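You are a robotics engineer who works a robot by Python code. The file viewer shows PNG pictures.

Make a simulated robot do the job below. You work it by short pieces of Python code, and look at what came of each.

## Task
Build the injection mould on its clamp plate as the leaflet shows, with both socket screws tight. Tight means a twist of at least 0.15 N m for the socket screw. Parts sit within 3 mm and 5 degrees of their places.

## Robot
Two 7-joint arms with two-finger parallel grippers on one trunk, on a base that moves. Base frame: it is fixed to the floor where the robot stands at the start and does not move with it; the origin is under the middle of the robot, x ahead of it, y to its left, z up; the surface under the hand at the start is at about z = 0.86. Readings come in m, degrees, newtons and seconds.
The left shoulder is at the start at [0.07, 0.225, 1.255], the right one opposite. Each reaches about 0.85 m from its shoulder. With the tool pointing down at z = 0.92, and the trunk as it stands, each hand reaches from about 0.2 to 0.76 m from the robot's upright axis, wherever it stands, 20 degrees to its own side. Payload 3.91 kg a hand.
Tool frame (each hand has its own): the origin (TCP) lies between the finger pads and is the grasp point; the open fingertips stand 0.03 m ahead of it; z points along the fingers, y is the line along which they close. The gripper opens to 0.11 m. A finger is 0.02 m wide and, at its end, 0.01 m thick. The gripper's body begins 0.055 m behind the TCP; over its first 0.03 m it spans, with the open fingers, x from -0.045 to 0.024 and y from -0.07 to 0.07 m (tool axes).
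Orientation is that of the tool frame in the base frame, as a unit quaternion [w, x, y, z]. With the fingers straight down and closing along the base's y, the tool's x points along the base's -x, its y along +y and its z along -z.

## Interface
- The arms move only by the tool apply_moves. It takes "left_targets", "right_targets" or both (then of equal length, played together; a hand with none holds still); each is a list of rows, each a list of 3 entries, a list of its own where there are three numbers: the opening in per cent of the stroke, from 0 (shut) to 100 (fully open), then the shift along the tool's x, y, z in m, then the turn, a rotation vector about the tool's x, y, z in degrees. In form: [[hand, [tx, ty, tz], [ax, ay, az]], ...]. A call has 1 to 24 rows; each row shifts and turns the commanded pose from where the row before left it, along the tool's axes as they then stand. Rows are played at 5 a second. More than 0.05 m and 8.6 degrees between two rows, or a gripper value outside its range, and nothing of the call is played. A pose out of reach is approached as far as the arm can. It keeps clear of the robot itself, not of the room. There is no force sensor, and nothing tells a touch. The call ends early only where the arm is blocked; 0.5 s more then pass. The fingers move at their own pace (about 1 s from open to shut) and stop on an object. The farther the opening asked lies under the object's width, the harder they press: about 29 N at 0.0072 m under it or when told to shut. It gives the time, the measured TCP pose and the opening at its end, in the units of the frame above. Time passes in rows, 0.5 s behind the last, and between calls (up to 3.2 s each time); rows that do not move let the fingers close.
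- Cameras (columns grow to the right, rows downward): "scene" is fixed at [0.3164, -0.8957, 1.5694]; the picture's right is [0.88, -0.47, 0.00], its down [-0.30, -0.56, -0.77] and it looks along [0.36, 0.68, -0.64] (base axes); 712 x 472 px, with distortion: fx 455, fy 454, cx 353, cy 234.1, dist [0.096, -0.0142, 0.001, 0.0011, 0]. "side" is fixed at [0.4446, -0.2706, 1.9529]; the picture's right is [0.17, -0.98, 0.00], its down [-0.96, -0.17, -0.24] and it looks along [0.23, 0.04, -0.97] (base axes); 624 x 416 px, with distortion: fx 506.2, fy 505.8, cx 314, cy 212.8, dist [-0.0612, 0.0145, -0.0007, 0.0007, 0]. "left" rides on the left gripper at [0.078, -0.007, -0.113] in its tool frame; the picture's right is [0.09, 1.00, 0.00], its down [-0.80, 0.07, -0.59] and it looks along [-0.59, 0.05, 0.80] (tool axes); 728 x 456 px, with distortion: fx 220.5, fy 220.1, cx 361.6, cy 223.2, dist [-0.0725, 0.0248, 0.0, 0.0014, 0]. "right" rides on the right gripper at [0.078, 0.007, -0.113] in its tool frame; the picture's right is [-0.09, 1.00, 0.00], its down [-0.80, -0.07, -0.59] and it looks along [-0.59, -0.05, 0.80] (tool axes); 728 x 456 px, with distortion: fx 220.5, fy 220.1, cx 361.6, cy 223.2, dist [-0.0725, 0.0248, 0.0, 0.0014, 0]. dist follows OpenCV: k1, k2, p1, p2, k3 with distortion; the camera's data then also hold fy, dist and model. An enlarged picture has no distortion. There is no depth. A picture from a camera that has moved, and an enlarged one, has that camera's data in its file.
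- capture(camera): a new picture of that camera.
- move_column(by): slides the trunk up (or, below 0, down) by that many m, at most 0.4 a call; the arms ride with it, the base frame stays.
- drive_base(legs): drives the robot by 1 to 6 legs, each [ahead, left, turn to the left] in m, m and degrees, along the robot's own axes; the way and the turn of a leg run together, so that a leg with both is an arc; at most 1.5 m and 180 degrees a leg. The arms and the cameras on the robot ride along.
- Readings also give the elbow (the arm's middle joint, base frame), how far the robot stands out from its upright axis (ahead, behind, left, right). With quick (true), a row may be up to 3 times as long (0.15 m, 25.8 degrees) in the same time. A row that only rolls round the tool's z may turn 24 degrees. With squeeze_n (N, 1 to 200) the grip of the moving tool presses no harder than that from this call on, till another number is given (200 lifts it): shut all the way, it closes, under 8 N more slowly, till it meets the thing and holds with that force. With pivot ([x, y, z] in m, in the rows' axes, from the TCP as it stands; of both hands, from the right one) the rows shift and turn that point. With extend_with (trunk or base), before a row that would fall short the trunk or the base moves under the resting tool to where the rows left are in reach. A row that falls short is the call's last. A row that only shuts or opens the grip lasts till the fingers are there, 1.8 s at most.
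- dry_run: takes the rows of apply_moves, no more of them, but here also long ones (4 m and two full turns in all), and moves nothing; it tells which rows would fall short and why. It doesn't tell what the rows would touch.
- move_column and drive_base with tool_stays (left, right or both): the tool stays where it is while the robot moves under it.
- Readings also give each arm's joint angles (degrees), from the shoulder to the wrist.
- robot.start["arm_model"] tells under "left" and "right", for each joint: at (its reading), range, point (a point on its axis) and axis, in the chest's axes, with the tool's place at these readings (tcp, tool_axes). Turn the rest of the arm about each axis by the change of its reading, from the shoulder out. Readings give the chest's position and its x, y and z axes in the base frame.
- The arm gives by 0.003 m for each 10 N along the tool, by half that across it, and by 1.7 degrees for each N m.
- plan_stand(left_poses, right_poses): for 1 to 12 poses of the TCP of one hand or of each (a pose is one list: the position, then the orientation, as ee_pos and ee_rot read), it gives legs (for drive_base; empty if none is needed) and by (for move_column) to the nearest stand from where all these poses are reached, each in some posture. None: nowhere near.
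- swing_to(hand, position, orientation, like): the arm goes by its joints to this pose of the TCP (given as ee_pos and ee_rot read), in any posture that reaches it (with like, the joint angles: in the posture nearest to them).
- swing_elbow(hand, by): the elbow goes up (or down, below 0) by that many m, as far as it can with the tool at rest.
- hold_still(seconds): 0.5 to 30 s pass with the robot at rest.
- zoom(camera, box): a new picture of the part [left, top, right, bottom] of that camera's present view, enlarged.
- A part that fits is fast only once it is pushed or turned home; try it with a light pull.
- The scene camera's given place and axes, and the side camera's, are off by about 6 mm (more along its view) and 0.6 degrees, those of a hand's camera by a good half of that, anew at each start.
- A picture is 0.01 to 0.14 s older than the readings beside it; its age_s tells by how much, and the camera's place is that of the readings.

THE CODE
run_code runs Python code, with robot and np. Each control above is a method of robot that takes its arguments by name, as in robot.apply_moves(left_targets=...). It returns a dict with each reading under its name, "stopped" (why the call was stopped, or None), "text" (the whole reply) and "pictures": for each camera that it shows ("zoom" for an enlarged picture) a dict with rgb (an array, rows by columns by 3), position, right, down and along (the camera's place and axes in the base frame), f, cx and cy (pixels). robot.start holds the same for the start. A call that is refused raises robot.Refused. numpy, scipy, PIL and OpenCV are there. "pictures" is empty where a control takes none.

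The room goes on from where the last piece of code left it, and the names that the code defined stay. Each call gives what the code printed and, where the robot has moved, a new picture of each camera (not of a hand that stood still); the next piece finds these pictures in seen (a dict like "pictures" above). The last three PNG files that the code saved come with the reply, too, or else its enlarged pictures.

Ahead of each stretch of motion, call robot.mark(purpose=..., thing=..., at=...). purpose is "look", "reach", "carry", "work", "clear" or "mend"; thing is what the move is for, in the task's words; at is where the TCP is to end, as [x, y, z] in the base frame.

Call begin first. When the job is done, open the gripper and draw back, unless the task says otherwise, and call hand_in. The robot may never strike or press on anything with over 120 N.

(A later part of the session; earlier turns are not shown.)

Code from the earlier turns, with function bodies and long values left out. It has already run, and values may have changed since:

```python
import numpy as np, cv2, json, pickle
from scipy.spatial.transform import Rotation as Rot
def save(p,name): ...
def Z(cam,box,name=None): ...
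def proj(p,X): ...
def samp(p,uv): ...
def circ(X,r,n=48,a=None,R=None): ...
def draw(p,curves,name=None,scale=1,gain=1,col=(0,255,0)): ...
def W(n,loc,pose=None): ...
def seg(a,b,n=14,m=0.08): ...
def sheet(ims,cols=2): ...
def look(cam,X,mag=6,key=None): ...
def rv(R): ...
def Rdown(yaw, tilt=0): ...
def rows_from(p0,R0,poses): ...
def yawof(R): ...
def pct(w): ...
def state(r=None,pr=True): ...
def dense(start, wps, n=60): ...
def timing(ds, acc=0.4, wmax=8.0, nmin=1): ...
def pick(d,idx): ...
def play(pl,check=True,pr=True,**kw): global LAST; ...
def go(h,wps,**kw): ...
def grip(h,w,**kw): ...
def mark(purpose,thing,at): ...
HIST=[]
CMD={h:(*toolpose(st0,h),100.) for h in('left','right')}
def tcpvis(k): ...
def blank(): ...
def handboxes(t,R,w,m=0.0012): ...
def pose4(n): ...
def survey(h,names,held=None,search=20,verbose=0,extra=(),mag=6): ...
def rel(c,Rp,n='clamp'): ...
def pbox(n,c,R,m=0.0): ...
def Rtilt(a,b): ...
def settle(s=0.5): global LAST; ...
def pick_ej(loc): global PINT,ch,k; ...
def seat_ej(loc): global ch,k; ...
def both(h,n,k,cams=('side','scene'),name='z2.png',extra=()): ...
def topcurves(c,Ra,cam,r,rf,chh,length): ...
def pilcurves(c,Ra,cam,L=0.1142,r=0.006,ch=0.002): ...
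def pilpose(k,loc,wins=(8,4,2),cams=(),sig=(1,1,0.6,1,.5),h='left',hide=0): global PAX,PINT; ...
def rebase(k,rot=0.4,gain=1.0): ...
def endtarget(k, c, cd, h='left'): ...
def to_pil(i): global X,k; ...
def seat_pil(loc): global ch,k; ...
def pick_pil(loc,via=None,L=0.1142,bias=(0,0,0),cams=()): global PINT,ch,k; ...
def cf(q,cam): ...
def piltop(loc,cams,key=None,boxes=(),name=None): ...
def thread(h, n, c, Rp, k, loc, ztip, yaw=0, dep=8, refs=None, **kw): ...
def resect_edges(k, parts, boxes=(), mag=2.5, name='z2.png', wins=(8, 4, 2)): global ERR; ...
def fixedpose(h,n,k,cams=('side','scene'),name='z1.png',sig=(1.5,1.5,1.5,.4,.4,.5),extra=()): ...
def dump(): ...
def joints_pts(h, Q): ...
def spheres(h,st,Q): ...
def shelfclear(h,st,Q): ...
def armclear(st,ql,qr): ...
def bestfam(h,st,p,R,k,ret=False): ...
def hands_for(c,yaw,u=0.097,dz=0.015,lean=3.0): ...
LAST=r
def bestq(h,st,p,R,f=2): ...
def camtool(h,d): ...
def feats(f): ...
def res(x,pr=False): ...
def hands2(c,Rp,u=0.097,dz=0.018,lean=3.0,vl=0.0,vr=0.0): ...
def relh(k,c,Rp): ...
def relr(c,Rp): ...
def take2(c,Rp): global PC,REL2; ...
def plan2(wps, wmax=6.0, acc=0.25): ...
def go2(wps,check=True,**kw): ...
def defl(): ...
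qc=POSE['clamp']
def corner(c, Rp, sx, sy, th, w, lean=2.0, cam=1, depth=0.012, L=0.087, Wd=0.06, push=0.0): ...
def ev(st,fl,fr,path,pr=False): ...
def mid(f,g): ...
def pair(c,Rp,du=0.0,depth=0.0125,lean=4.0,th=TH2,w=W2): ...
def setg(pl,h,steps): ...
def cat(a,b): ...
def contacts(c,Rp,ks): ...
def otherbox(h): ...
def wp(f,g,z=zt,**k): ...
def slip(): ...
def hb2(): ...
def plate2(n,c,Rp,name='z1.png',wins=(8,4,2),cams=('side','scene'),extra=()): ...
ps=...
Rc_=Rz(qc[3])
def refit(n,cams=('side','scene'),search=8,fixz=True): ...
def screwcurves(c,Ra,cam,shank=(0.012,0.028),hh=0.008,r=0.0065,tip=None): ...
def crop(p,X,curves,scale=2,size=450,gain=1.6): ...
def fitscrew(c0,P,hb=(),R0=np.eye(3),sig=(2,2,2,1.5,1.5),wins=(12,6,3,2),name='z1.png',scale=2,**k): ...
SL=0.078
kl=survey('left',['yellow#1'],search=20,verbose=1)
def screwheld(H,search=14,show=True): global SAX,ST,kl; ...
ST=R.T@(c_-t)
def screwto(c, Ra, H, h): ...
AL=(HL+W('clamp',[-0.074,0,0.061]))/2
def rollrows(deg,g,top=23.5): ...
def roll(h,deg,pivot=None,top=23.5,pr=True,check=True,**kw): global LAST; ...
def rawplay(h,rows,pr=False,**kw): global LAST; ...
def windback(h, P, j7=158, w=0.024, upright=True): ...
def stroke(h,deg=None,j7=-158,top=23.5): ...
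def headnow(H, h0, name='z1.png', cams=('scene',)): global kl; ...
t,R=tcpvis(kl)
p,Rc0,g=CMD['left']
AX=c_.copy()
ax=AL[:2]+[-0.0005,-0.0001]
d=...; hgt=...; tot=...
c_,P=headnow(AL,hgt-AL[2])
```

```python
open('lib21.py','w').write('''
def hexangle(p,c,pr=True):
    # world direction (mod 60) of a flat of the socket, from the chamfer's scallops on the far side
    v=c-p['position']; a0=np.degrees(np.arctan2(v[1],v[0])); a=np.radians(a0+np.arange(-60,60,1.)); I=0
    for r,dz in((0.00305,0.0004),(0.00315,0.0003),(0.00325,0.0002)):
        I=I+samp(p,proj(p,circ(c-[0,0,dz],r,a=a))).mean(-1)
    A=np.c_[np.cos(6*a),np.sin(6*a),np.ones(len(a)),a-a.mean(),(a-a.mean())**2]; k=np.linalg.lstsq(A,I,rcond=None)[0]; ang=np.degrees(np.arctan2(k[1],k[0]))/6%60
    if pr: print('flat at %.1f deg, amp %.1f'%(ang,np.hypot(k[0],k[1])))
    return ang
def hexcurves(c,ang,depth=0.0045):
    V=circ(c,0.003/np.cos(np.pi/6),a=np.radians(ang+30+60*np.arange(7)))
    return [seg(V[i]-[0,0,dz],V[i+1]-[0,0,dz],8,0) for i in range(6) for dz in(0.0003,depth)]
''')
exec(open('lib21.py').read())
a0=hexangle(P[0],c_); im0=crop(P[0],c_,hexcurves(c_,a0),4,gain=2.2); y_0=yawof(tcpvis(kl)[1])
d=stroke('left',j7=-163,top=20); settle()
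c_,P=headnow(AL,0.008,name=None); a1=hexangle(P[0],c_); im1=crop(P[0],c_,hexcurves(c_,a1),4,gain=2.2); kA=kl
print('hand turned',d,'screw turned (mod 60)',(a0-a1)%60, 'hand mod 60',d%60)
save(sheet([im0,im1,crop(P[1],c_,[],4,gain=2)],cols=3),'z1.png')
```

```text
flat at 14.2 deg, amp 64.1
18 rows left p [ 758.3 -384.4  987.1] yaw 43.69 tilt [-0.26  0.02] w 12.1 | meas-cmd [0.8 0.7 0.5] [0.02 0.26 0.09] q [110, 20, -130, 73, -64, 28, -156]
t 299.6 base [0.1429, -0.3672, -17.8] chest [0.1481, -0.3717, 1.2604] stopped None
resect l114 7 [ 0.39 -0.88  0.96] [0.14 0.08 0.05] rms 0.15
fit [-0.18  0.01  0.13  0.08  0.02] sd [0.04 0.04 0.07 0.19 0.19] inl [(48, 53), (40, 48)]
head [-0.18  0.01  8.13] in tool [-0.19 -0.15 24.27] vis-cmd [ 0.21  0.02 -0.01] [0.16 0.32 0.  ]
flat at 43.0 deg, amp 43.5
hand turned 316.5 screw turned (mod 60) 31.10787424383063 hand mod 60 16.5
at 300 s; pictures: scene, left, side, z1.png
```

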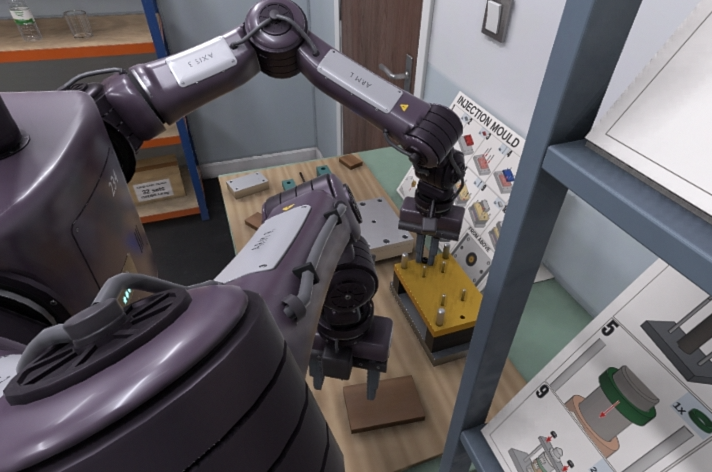

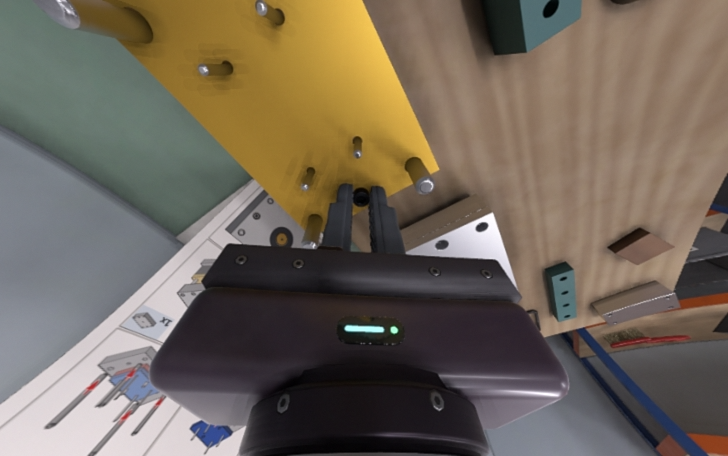

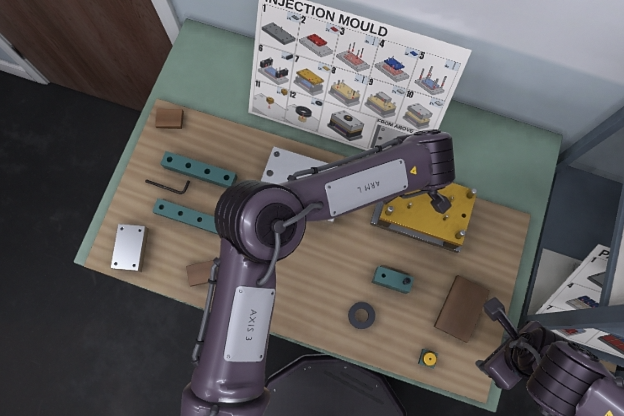

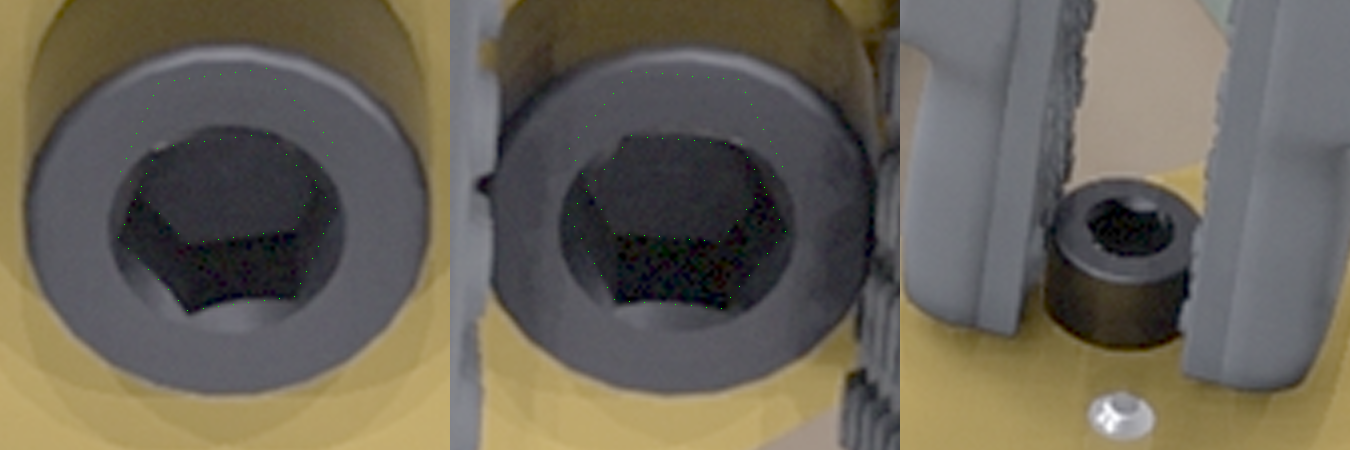

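```python
def shots(h='left'):
    return [Z(h,b) for b in ([150,40,332,154],[300,100,482,214],[400,170,582,284],[440,0,622,114],[520,240,702,354])]
def flow(A,B):
    out=[]
    for a,b in zip(A,B):
        g=[cv2.GaussianBlur(cv2.cvtColor(np.asarray(x['rgb']).astype(np.uint8),cv2.COLOR_RGB2GRAY),(0,0),1.5) for x in(a,b)]
        pts=cv2.goodFeaturesToTrack(g[0],40,0.05,15,blockSize=9); p2,s,e=cv2.calcOpticalFlowPyrLK(g[0],g[1],pts,None,winSize=(31,31),maxLevel=2)
        out.append((a,pts[s[:,0]==1,0],p2[s[:,0]==1,0]))
    return out
sA=shots(); rA={k:v for k,v in LAST.items() if k!='pictures'}
grip('left',0.024); settle(); sB=shots()
c_,P=headnow(AL,0.008,name=None); a2=hexangle(P[0],c_); kB=kl
tA,RA=tcpvis(kA); tB,RB=tcpvis(kB); print('spring-back',np.round((tB-tA)*1e3,2),np.round(np.degrees(rv(RB@RA.T)),3))
print(rA['left_joint angles'],LAST['left_joint angles'],rA['left_ee_rot'],LAST['left_ee_rot'])
for a,p1,p2 in flow(sA,sB): print(len(p1),np.round(np.median(p2-p1,0),2),np.round(np.std(p2-p1,0),2),a['f'])
blank()
```

```text
1 rows left p [ 757.7 -385.3  986.8] yaw 43.54 tilt [ 0.08 -0.21] w 24.1 | meas-cmd [ 0.2 -0.2  0.2] [-0.21 -0.09 -0.06] q [110, 20, -130, 74, -63, 27, -155]
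t 301.2 base [0.1428, -0.3673, -17.8] chest [0.1481, -0.372, 1.2604] stopped None
resect l115 3 [-1.14 -1.08  0.68] [-0.08  0.18 -0.02] rms 0.14
fit [-0.22 -0.08  0.2   0.04  0.07] sd [0.03 0.04 0.07 0.18 0.19] inl [(55, 60), (58, 60)]
head [-0.22 -0.08  8.2 ] in tool [-0.46 -0.46 23.83] vis-cmd [-0.34  0.13 -0.37] [-0.23  0.07 -0.01]
flat at 43.8 deg, amp 50.7
spring-back [-0.55  0.11 -0.36] [-0.395 -0.242 -0.008]
[110.3, 19.7, -130.0, 73.0, -63.6, 27.5, -155.6] [110.4, 20.2, -129.8, 73.8, -63.3, 26.8, -155.2] [-0.002, -0.372, 0.928, 0.001] [0.0, -0.371, 0.929, -0.002]
4 [-1.74  3.63] [0.33 0.7 ] 807.5
16 [-2.28  2.98] [12.81  8.08] 841.9
27 [0.17 2.9 ] [8.46 1.81] 832.9
6 [4.45 1.21] [0.62 0.67] 808.7
39 [6.55 5.83] [4.62 2.58] 831.0
at 302 s; pictures: scene, left, side, z1.png
```

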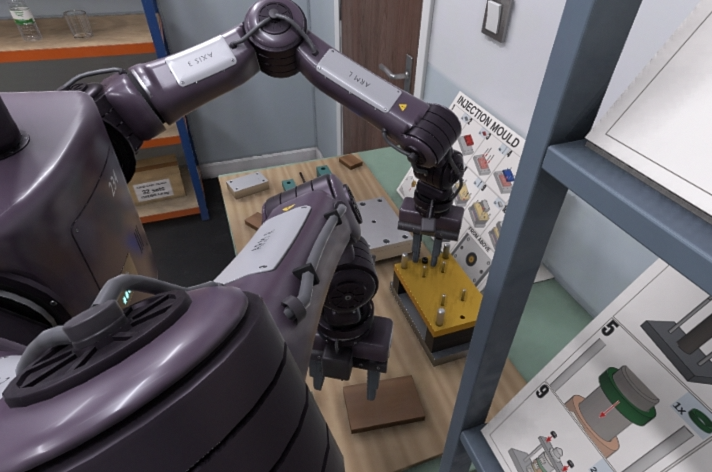

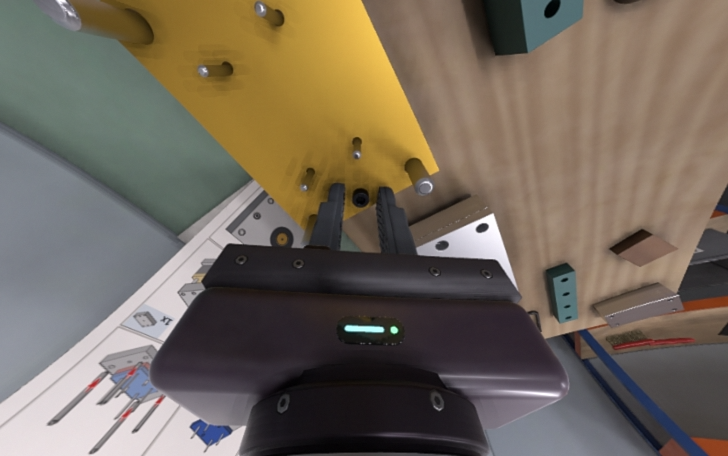

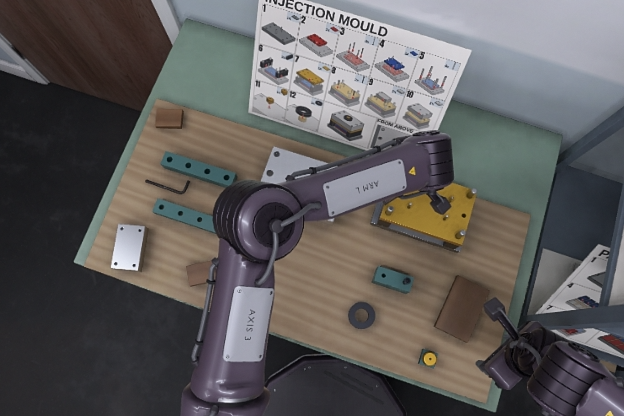

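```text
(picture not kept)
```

```python
g=0.0; z0=ST.copy()
rawplay('left',[[0.,[0.,0.,0.],[0.,0.,0.]]]+[[0.,[0.,0.,dz],[0.,0.,0.]] for dz in(0.004,0.004,0.003,0.001)],pr=True); settle()
c_,P=headnow(AL,0.008,name='z1.png'); a3=hexangle(P[0],c_)
```

```text
5 rows left p [ 759.1 -383.6  985.6] yaw 43.79 tilt [0.21 0.09] w 12.1 | meas-cmd [ 1.6  1.5 11. ] [ 0.09 -0.21  0.19] q [110, 19, -130, 72, -63, 27, -156]
t 303.4 base [0.1428, -0.3672, -17.8] chest [0.1439, -0.3697, 1.2614] stopped None
resect l116 6 [-0.52 -0.77  0.83] [0.01 0.15 0.03] rms 0.15
fit [-0.13  0.04  0.06  0.12 -0.04] sd [0.04 0.04 0.08 0.19 0.19] inl [(44, 54), (42, 48)]
head [-0.13  0.04  8.06] in tool [-0.29 -0.14 23.15] vis-cmd [ 0.05  0.   10.8 ] [ 0.09 -0.02  0.13]
flat at 43.2 deg, amp 41.7
at 304 s; pictures: scene, left, side, z1.png
```

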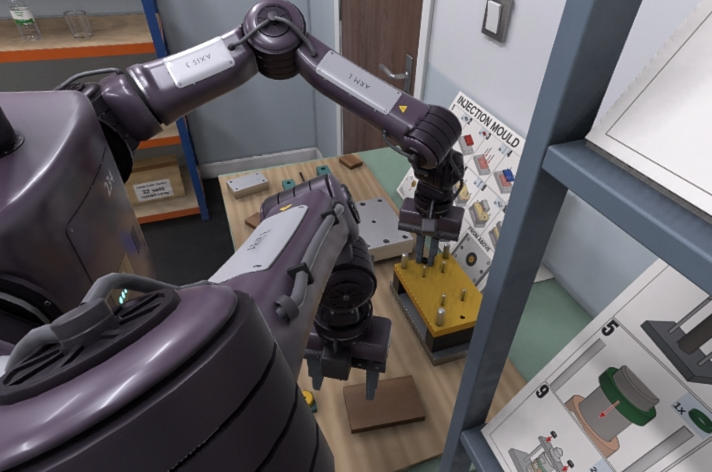

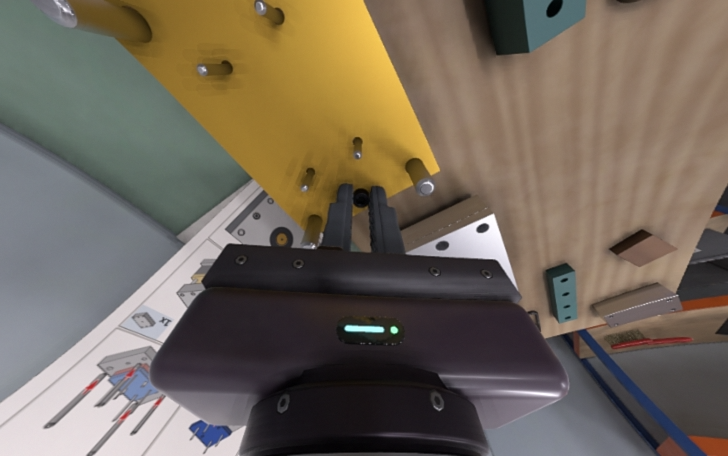

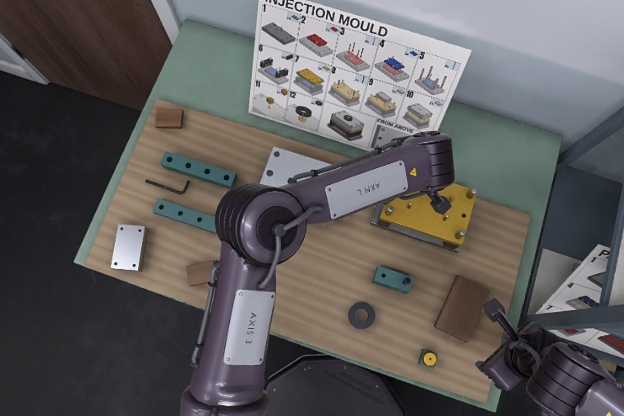

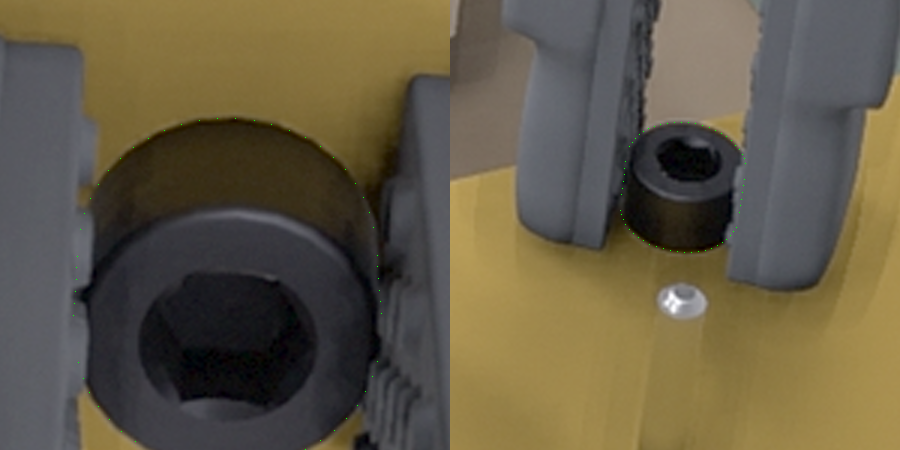

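```python
t,R=tcpvis(kl)
mark('clear','socket screw',t+[0,0,0.05])
rawplay('left',[[0.,[0.,0.,-0.005],[0.,0.,0.]],[0.,[0.,0.,-0.006],[0.,0.,0.]],[pct(0.03),[0.,0.,0.],[0.,0.,0.]]])
p0=CMD['left'][0]; yw=yawof(CMD['left'][1])-360; print(yw)
S1=np.array([0.5841,-0.4353,0.949]); hov=S1+[0,0,0.045]
def planq(h,wps,wmax=19):
    d=dense(CMD[h],wps); return {h:pick(d,timing([d],wmax=wmax))}
mark('reach','socket screw',S1+[0,0,0.0235])
pl=planq('left',[dict(p=np.r_[p0[:2],1.04],R=Rdown(yw+35),v=0.03,b=0.012),dict(p=np.r_[hov[:2],1.035],R=Rdown(yw+195),b=0.03),dict(p=hov,R=Rdown(-100),v=0.025)])
for p in pl['left']: print(np.round(Rc_.T@(p[0]-qc[:3])*1e3),round(yawof(p[1])))
play(pl,quick=True); settle()
kl=survey('left',['yellow#1','top'],search=20,verbose=0); t,R=tcpvis(kl); hb=handboxes(t,R,LAST['left_grip_width'])
c_,Ra=fitscrew(S1,[look('left',S1-[0,0,0.01],6,kl),ps[2]],hb); print(np.round(c_*1e3,2),'in tool',np.round(R.T@(c_-t)*1e3,2))
```

```text
-316.3997353711003
[-74.  -0. 101.] 49
[-74.  -0. 121.] 62
[-72.  -4. 144.] 80
[-65. -20. 146.] 98
[-56. -39. 146.] 116
[-47. -58. 145.] 134
[-39. -76. 145.] 153
[-30. -95. 144.] 171
[ -21. -113.  144.] -171
[ -13. -132.  143.] -153
[  -5. -149.  140.] -135
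[   0. -161.  130.] -117
[   2. -164.  110.] -105
[   2. -164.  101.] -100
14 rows left p [ 586.3 -435.4  994.6] yaw -99.57 tilt [-0.15  0.17] w 30.4 | meas-cmd [ 2.2 -0.1  0.6] [0.18 0.15 0.43] q [111, 23, -115, 106, -69, 14, 90]
t 308.3 base [0.1429, -0.3673, -17.8] chest [0.1474, -0.3714, 1.26] stopped None
resect l117 8 [ 0.38  1.67 -0.1 ] [ 0.08 -0.09  0.06] rms 0.24
fit [-0.12 -0.15  0.52 -0.   -0.4 ] sd [0.02 0.13 0.2  0.08 0.48] inl [(84, 96), (7, 14)]
[ 583.98 -435.45  949.52] in tool [-0.7  -1.95 45.05]
at 309 s; pictures: scene, left, side, z1.png
```

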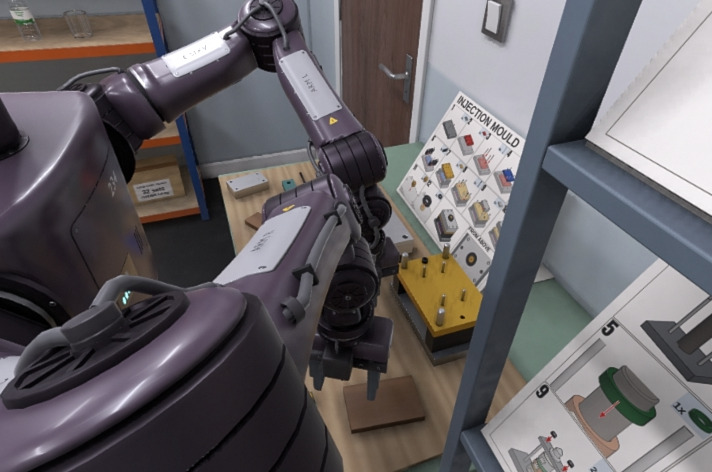

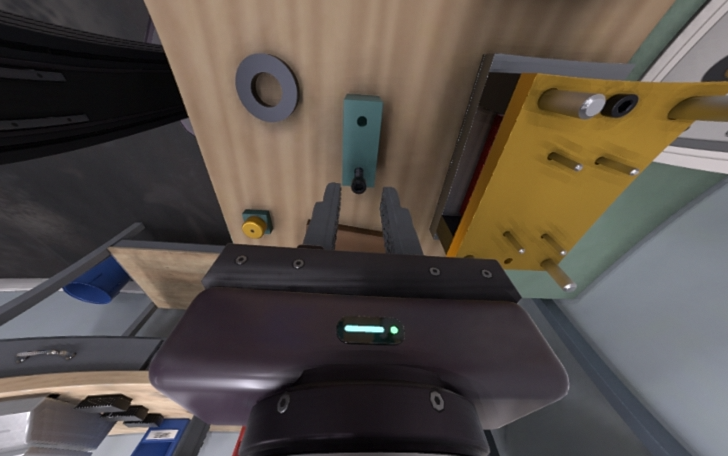

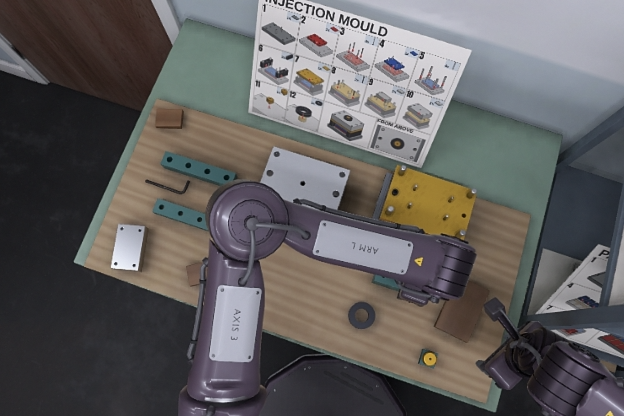

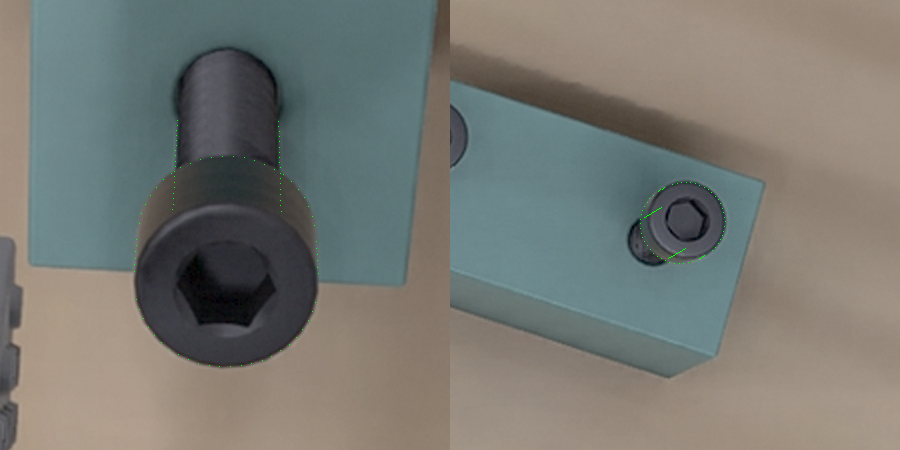

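```python
refit('yellow#1'); rel(*pose4('yellow#1')); HR=W('yellow#1',[0.074,0,0]); AR=(HR+W('clamp',[0.074,0,0.061]))/2
rebase(kl,rot=0.3,gain=0.6); S1=c_.copy()
tg=S1+[0,0,0.023]; mark('reach','socket screw',tg)
go('left',[dict(p=np.r_[tg[:2],tg[2]+0.012],R=Rdown(-100),v=0.01,b=0.004),dict(p=tg,v=0.008)],pr=False); grip('left',0.0)
kl=survey('left',['yellow#1'],search=20,verbose=0); t,R=tcpvis(kl); hb=handboxes(t,R,0.0138,m=0)
c_,Ra=fitscrew(S1,[look('left',S1-[0,0,0.01],6,kl)],hb,sig=(.5,.5,.3,1,1),name=None); ST=R.T@(c_-t); print('in tool',np.round(ST*1e3,2))
assert 0.0115<LAST['left_grip_width']<0.0135 and abs(ST[0])<0.004 and ST[2]<0.0255
rebase(kl,rot=0.3,gain=0.6); Rg=Rdown(-16); p0=CMD['left'][0]; tg=HR+[0,0,0.009+SL]-Rg@ST
mark('carry','socket screw',tg-[0,0,0.074])
go('left',[dict(p=p0+[0,0,0.05],R=Rdown(-96),v=0.025),dict(p=np.r_[p0[:2],1.075],R=Rdown(-84),b=0.03),dict(p=np.r_[tg[:2]*0.6+p0[:2]*0.4,1.112],R=Rdown(-48),b=0.04),dict(p=np.r_[tg[:2],1.108],R=Rdown(-24),b=0.012),dict(p=tg,R=Rg,v=0.022)]); settle()
c_,Ra=screwheld(HR,search=20)
```

```text
yellow#1 16 moved [ 0.08 -0.15 -0.   -0.02] rms 0.18
rel to clamp [ 0.26 -0.26 61.2 ] yaw -0.55 tilt [0. 0.]
vis-cmd [1.96 0.07 0.57] [0.17 0.04 0.25]
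1 rows left p [ 583.7 -435.2  972. ] yaw -99.82 tilt [-0.35 -0.3 ] w 12.2 | meas-cmd [-0.3  0.2 -0.5] [-0.29  0.35  0.18] q [108, 23, -116, 106, -67, 11, 89]
t 310.6 base [0.1428, -0.3673, -17.8] chest [0.1465, -0.3723, 1.2609] stopped None
resect l118 6 [0.27 0.49 0.63] [-0.03 -0.13  0.05] rms 0.11
fit [-0.18  0.35  0.36 -0.14  1.05] sd [0.02 0.14 0.19 0.08 0.64] inl [(71, 96)]
in tool [ 0.12 -0.2  22.54]
vis-cmd [ 0.11  0.3  -0.11] [-0.26  0.28  0.18]
15 rows left p [ 734.3 -530.2 1062.5] yaw -16.10 tilt [0.02 0.11] w 12.2 | meas-cmd [-0.4  1.  -1.3] [ 0.11 -0.02 -0.1 ] q [111, -5, -125, 48, -76, 39, 144]
t 314.8 base [0.1428, -0.3673, -17.8] chest [0.1482, -0.3731, 1.2596] stopped None
resect l119 8 [-0.41 -0.37  0.91] [ 0.08 -0.05 -0.11] rms 0.14
fit [ 0.33 -0.13 -0.65 -0.28 -0.66] sd [0.04 0.02 0.06 0.03 0.03] inl [(100, 110), (43, 59)]
in tool [-0.24 -0.24 23.19] lean [-0.28 -0.66] axis off hole [-0.76  1.06] head top above plate 85.40
at 315 s; pictures: scene, left, side, z1.png
```

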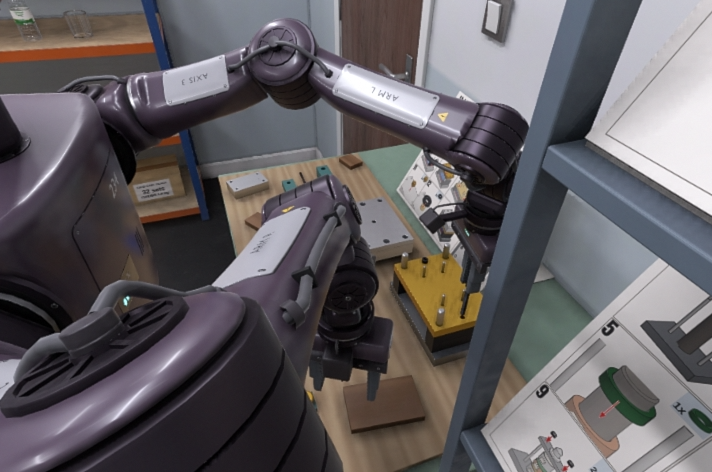

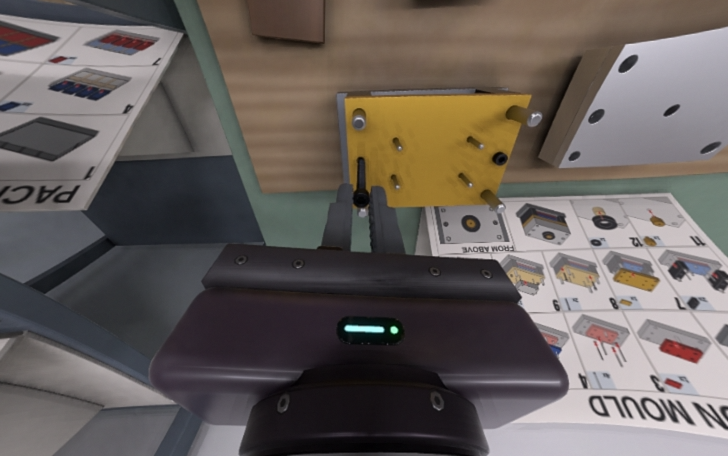

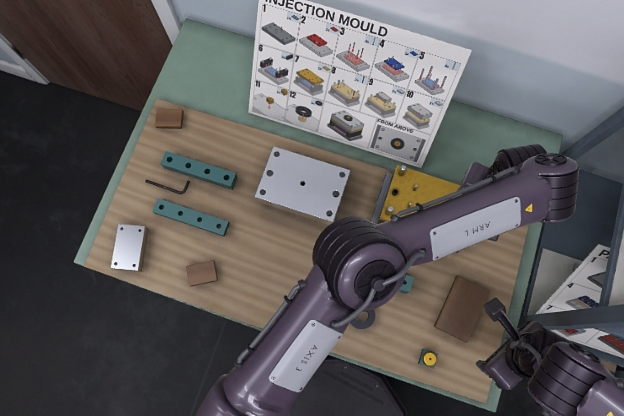

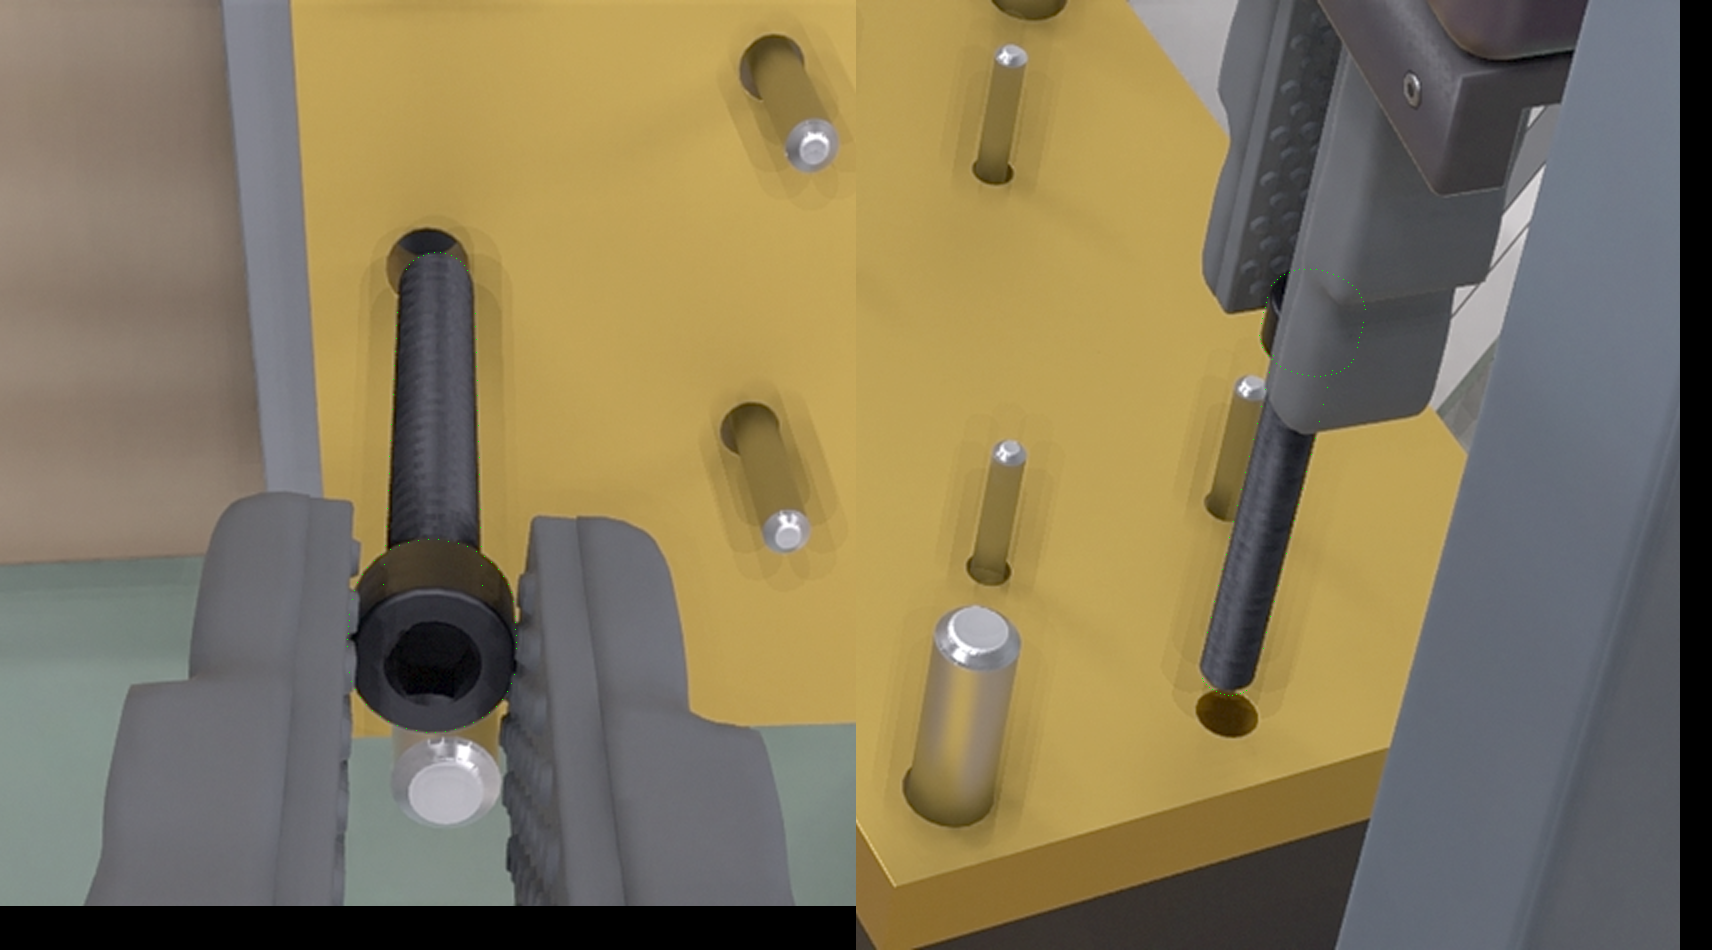

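```python
p1,R1=screwto(c_,Ra,HR,SL+0.004); p2,_=screwto(c_,Ra,HR,SL-0.008)
t,R=tcpvis(kl); e=t-CMD['left'][0]; print(np.round(e*1e3,2))
rebase(kl,rot=0.0); c0_=c_.copy()
p1,R1=screwto(c_,Ra,HR,SL+0.004); p2,_=screwto(c_,Ra,HR,SL-0.008); p1=p1+0.25*e; p2=p2+0.25*e
go('left',[dict(p=p1,R=R1,v=0.002),dict(p=p2,v=0.004)]); settle(); c_,Ra=screwheld(HR); t,R=tcpvis(kl); print('vis-cmd',np.round((t-CMD['left'][0])*1e3,2))
```

```text
[-1.52  0.23 -0.95]
vis-cmd [-1.52  0.23 -0.95] [ 0.14 -0.12 -0.12]
5 rows left p [ 734.1 -531.5 1048.2] yaw -16.10 tilt [-0.42 -0.52] w 12.2 | meas-cmd [ 0.1 -0.7  1. ] [ 0.14  0.14 -0.1 ] q [109, -5, -124, 48, -75, 38, 144]
t 316.8 base [0.1428, -0.3673, -17.8] chest [0.1482, -0.3734, 1.2596] stopped None
resect l120 8 [-0.2  -0.29  0.9 ] [0.13 0.02 0.  ] rms 0.25
fit [ 0.05  0.02 -0.11  0.37 -0.12] sd [0.05 0.02 0.07 0.08 0.03] inl [(85, 96), (43, 43)]
in tool [-0.27 -0.21 23.29] lean [ 0.37 -0.12] axis off hole [-0.61 -0.6 ] head top above plate 70.44
vis-cmd [ 0.25 -0.87  0.79]
at 317 s; pictures: scene, left, side, z1.png
```

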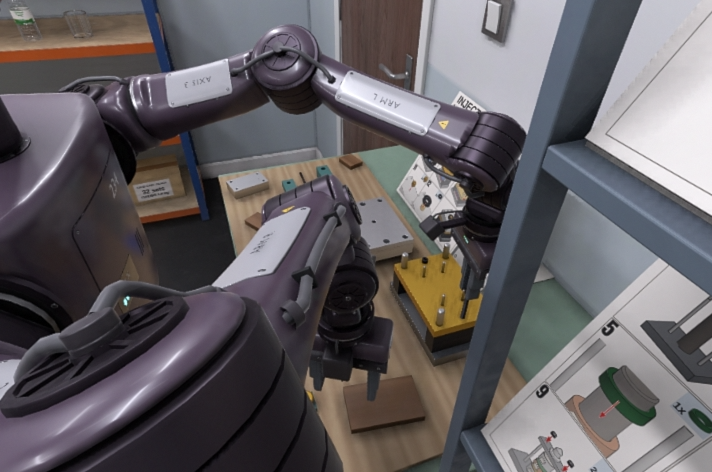

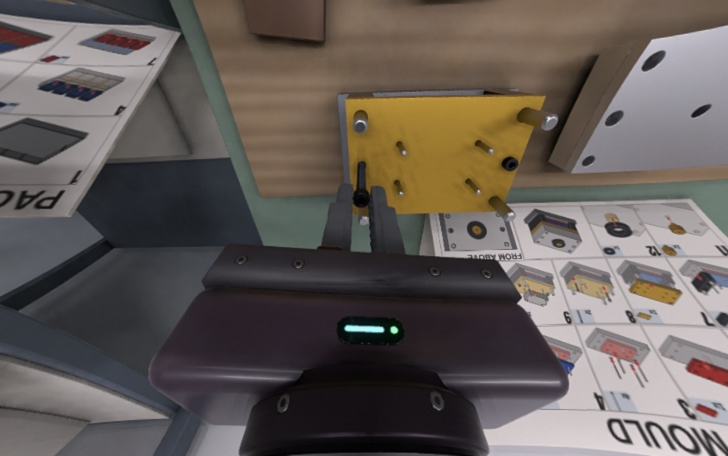

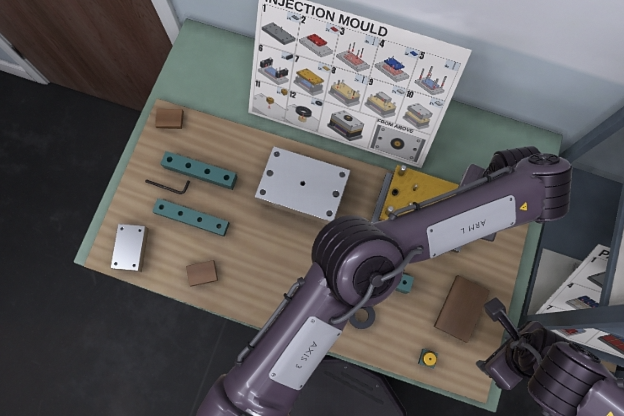

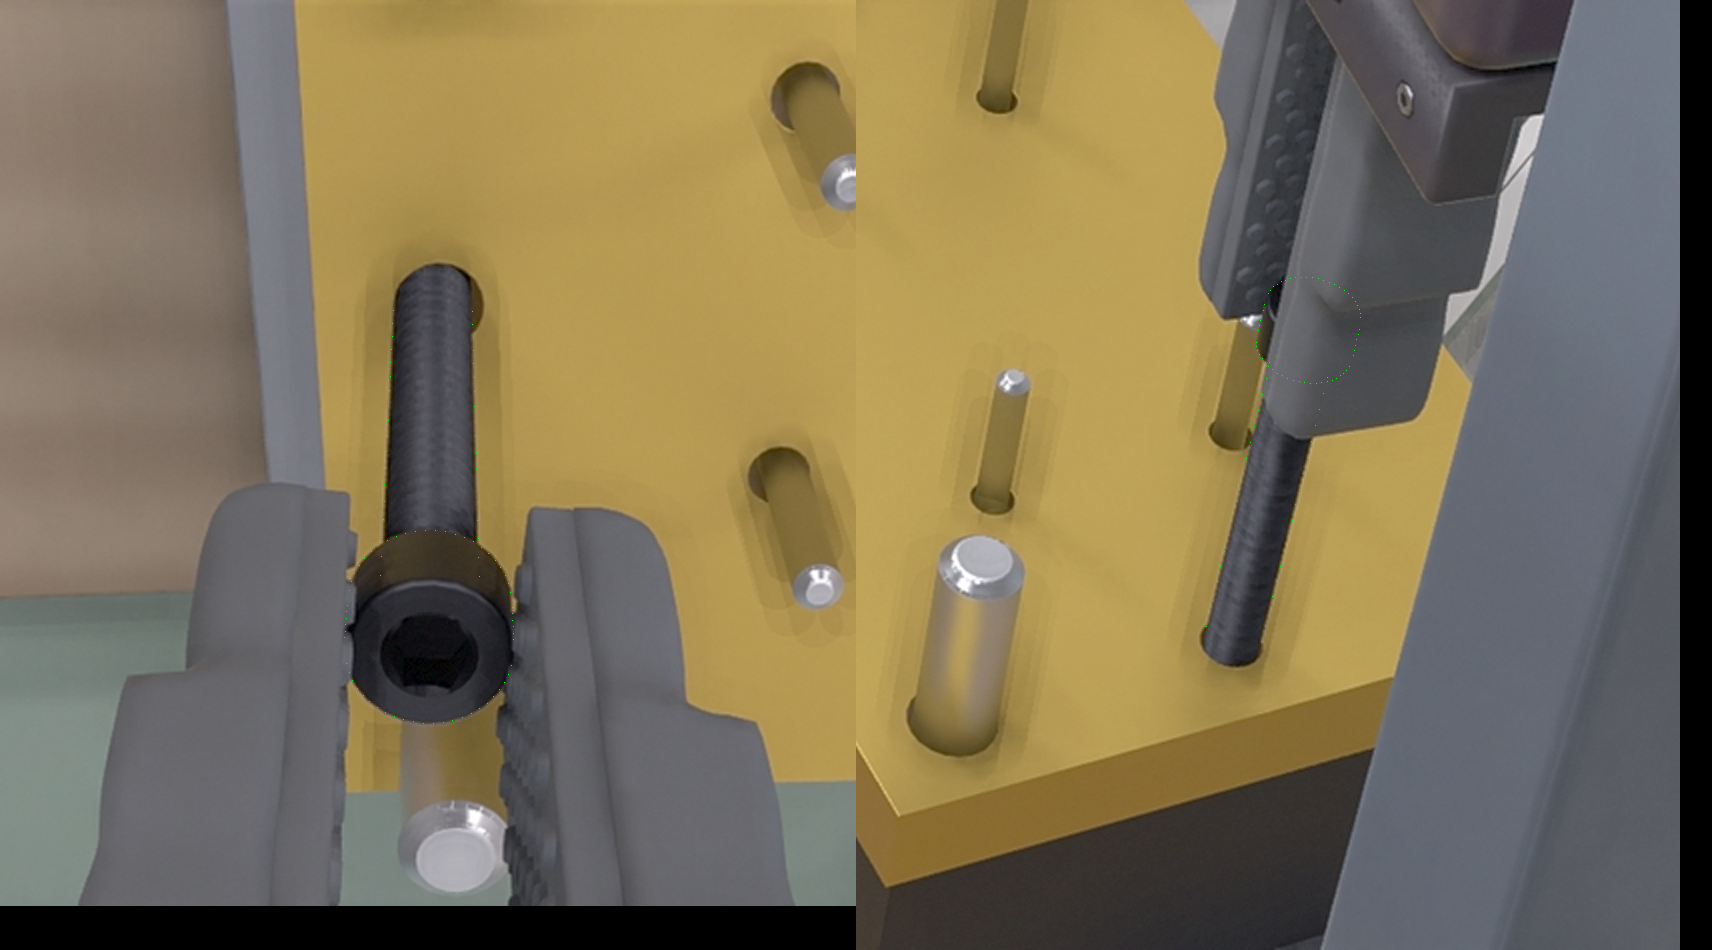

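```python
rebase(kl,rot=0.0); A1=AR+[0,0.0002,0]
p1,R1=screwto(c_,Ra,A1,0.066); p2,_=screwto(c_,Ra,A1,0.054)
go('left',[dict(p=p1,R=R1,v=0.003),dict(p=p2,v=0.004)]); settle(); c_,Ra=screwheld(AR,show=False); t,R=tcpvis(kl); print('vis-cmd',np.round((t-CMD['left'][0])*1e3,2))
if c_[2]-AR[2]<0.0565:
    rebase(kl,rot=0.0,gain=1); p2,R1=screwto(c_,Ra,AR,0.021); p3,_=screwto(c_,Ra,AR,0.011)
    go('left',[dict(p=p2,R=R1,v=0.009),dict(p=p3,v=0.003)]); settle(); c_,Ra=screwheld(AR); t,R=tcpvis(kl); print('vis-cmd',np.round((t-CMD['left'][0])*1e3,2))
```

```text
vis-cmd [ 0.25 -0.87  0.79] [ 0.26  0.05 -0.12]
5 rows left p [ 736.1 -529.6 1031.6] yaw -16.10 tilt [ 0.03 -0.58] w 12.2 | meas-cmd [1.3 1.  0.2] [ 0.2   0.06 -0.1 ] q [107, -4, -124, 50, -73, 35, 145]
t 318.5 base [0.1428, -0.3673, -17.8] chest [0.1483, -0.3732, 1.2596] stopped None
resect l121 8 [-0.82 -1.2   0.58] [-0.01  0.03 -0.03] rms 0.18
fit [ 0.15 -0.05 -0.25  0.18  0.13] sd [0.06 0.02 0.09 0.11 0.04] inl [(83, 96), (38, 40)]
in tool [-0.43 -0.21 23.55] lean [0.18 0.13] axis off hole [0.4 0.4] head top above plate 54.58
vis-cmd [0.43 0.42 0.83]
vis-cmd [0.43 0.42 0.83] [ 0.14  0.08 -0.16]
8 rows left p [ 735.6 -529.8  990.3] yaw -16.10 tilt [ 0.15 -0.6 ] w 12.1 | meas-cmd [1.  1.  1.6] [ 0.06  0.13 -0.09] q [103, -4, -125, 50, -69, 33, 148]
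t 320.9 base [0.1429, -0.3673, -17.8] chest [0.1464, -0.3724, 1.2607] stopped None
resect l122 6 [-0.11 -1.52  0.99] [-0.05 -0.   -0.02] rms 0.13
fit [ 0.76 -0.25 -0.33  0.43 -0.95] sd [0.17 0.05 0.24 0.85 0.54] inl [(53, 60), (1, 13)]
in tool [-1.23 -0.24 23.88] lean [ 0.43 -0.95] axis off hole [ 0.69 -0.  ] head top above plate 12.65
vis-cmd [0.03 0.08 1.98]
at 321 s; pictures: scene, left, side, z1.png
```

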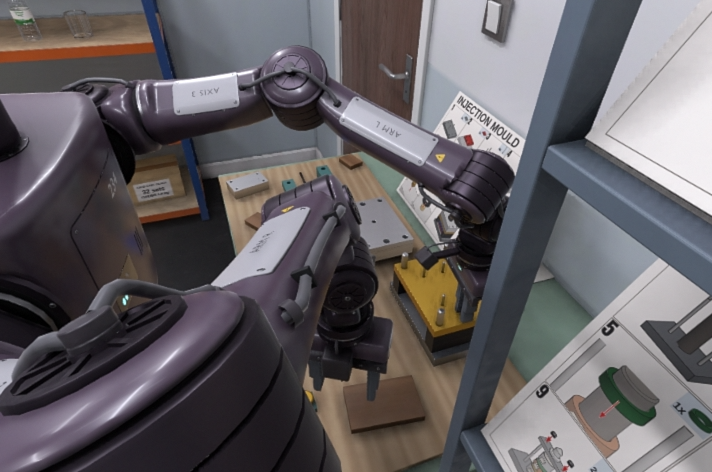

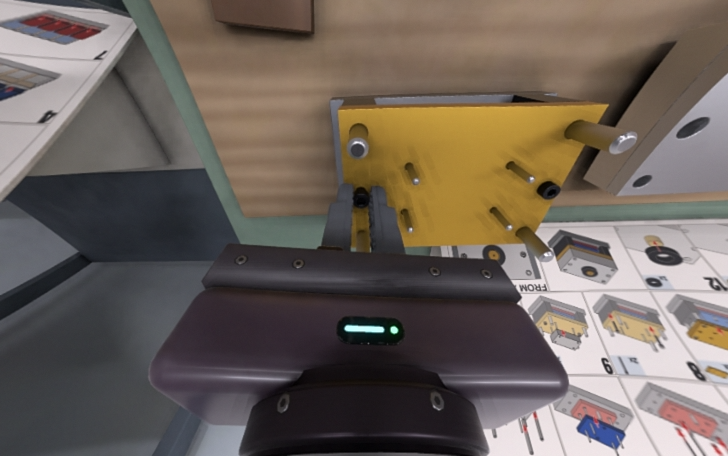

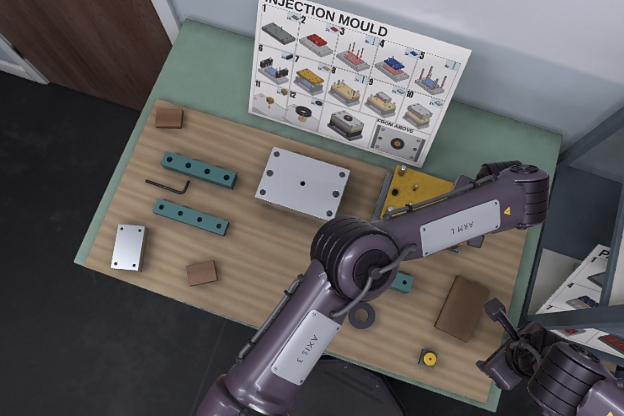

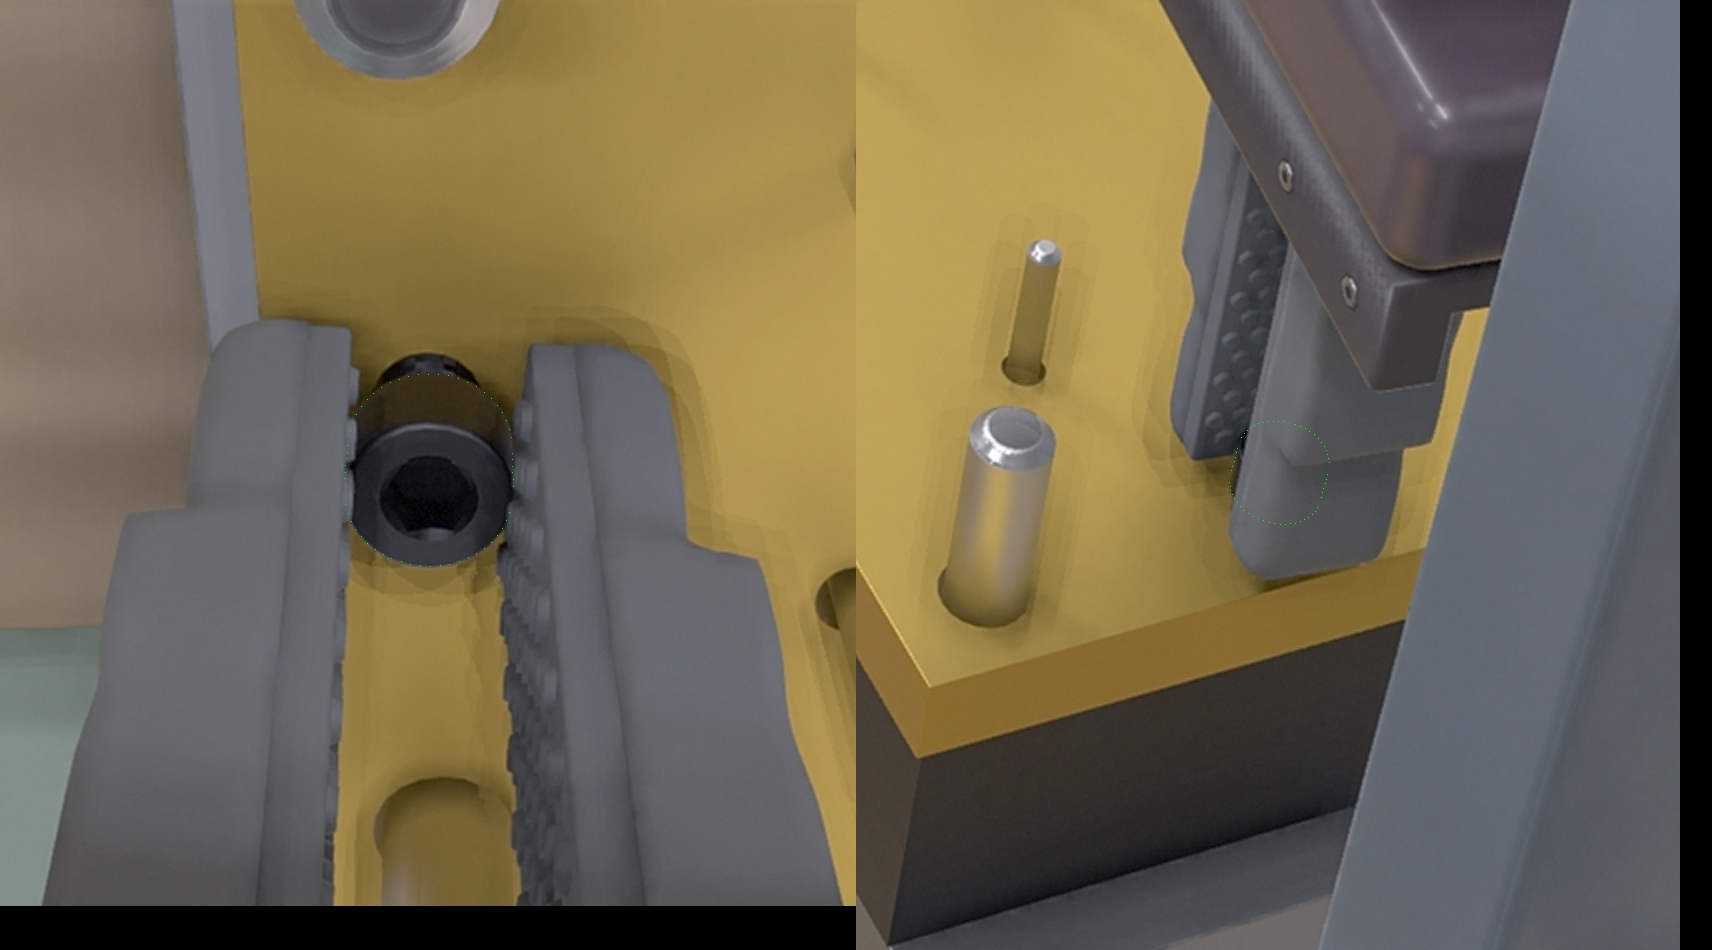

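```python
mark('work','socket screw',CMD['left'][0]); AR=W('clamp',[0.074,0,0.0611])
roll('left',308,pivot=[-0.0009,-0.0002,0]); tot=308
c_,P=headnow(AR,0.012,name=None); t0_,R=tcpvis(kl); in0=R.T@(c_-t0_); sA=Z('left',[330,170,400,214])
rawplay('left',[[0.,[0.,0.,dz],[0.,0.,0.]] for dz in(0.004,0.004,0.002,0.001)],pr=True); settle()
c_,P=headnow(AR,0.012,name=None); sB=Z('left',[330,170,400,214])
save(sheet([draw(sA,[],gain=1.6),draw(sB,[],gain=1.6),crop(P[1],c_,[],3,gain=1.6)]),'z1.png')
```

```text
15 rows left p [ 734.7 -530.5  989.4] yaw 35.64 tilt [ 0.28 -0.51] w 12.2 | meas-cmd [0.1 1.1 0.7] [ 0.15 -0.01 -0.36] q [108, -5, -134, 55, -58, 39, -152]
t 324.8 base [0.1429, -0.3673, -17.8] chest [0.1469, -0.3728, 1.2612] stopped None
resect l123 2 [-0.77 -1.63  0.77] [-0.08 -0.01  0.1 ] rms 0.52
fit [ 0.03 -0.08 -0.06  0.09 -0.01] sd [0.05 0.04 0.1  0.19 0.19] inl [(49, 60), (36, 48)]
head [ 0.03 -0.08 11.94] in tool [-0.75 -0.22 22.8 ] vis-cmd [0.1  0.27 0.18] [-0.06 -0.15 -0.32]
4 rows left p [ 734.3 -531.3  985.7] yaw 35.53 tilt [ 0.57 -0.66] w 12.2 | meas-cmd [-0.3  0.4  8. ] [-0.   -0.3  -0.47] q [107, -6, -135, 54, -58, 40, -152]
t 325.8 base [0.1428, -0.3672, -17.8] chest [0.1439, -0.3706, 1.2604] stopped None
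resect l124 2 [-0.71 -0.78  0.97] [ 0.04 -0.01  0.02] rms 0.31
fit [ 0.14 -0.1  -0.21  0.05 -0.05] sd [0.06 0.05 0.1  0.19 0.19] inl [(46, 60), (36, 47)]
head [ 0.14 -0.1  11.79] in tool [-0.99 -0.24 19.52] vis-cmd [-0.09  0.18  7.76] [ 0.06 -0.31 -0.31]
at 326 s; pictures: scene, left, side, z1.png
```

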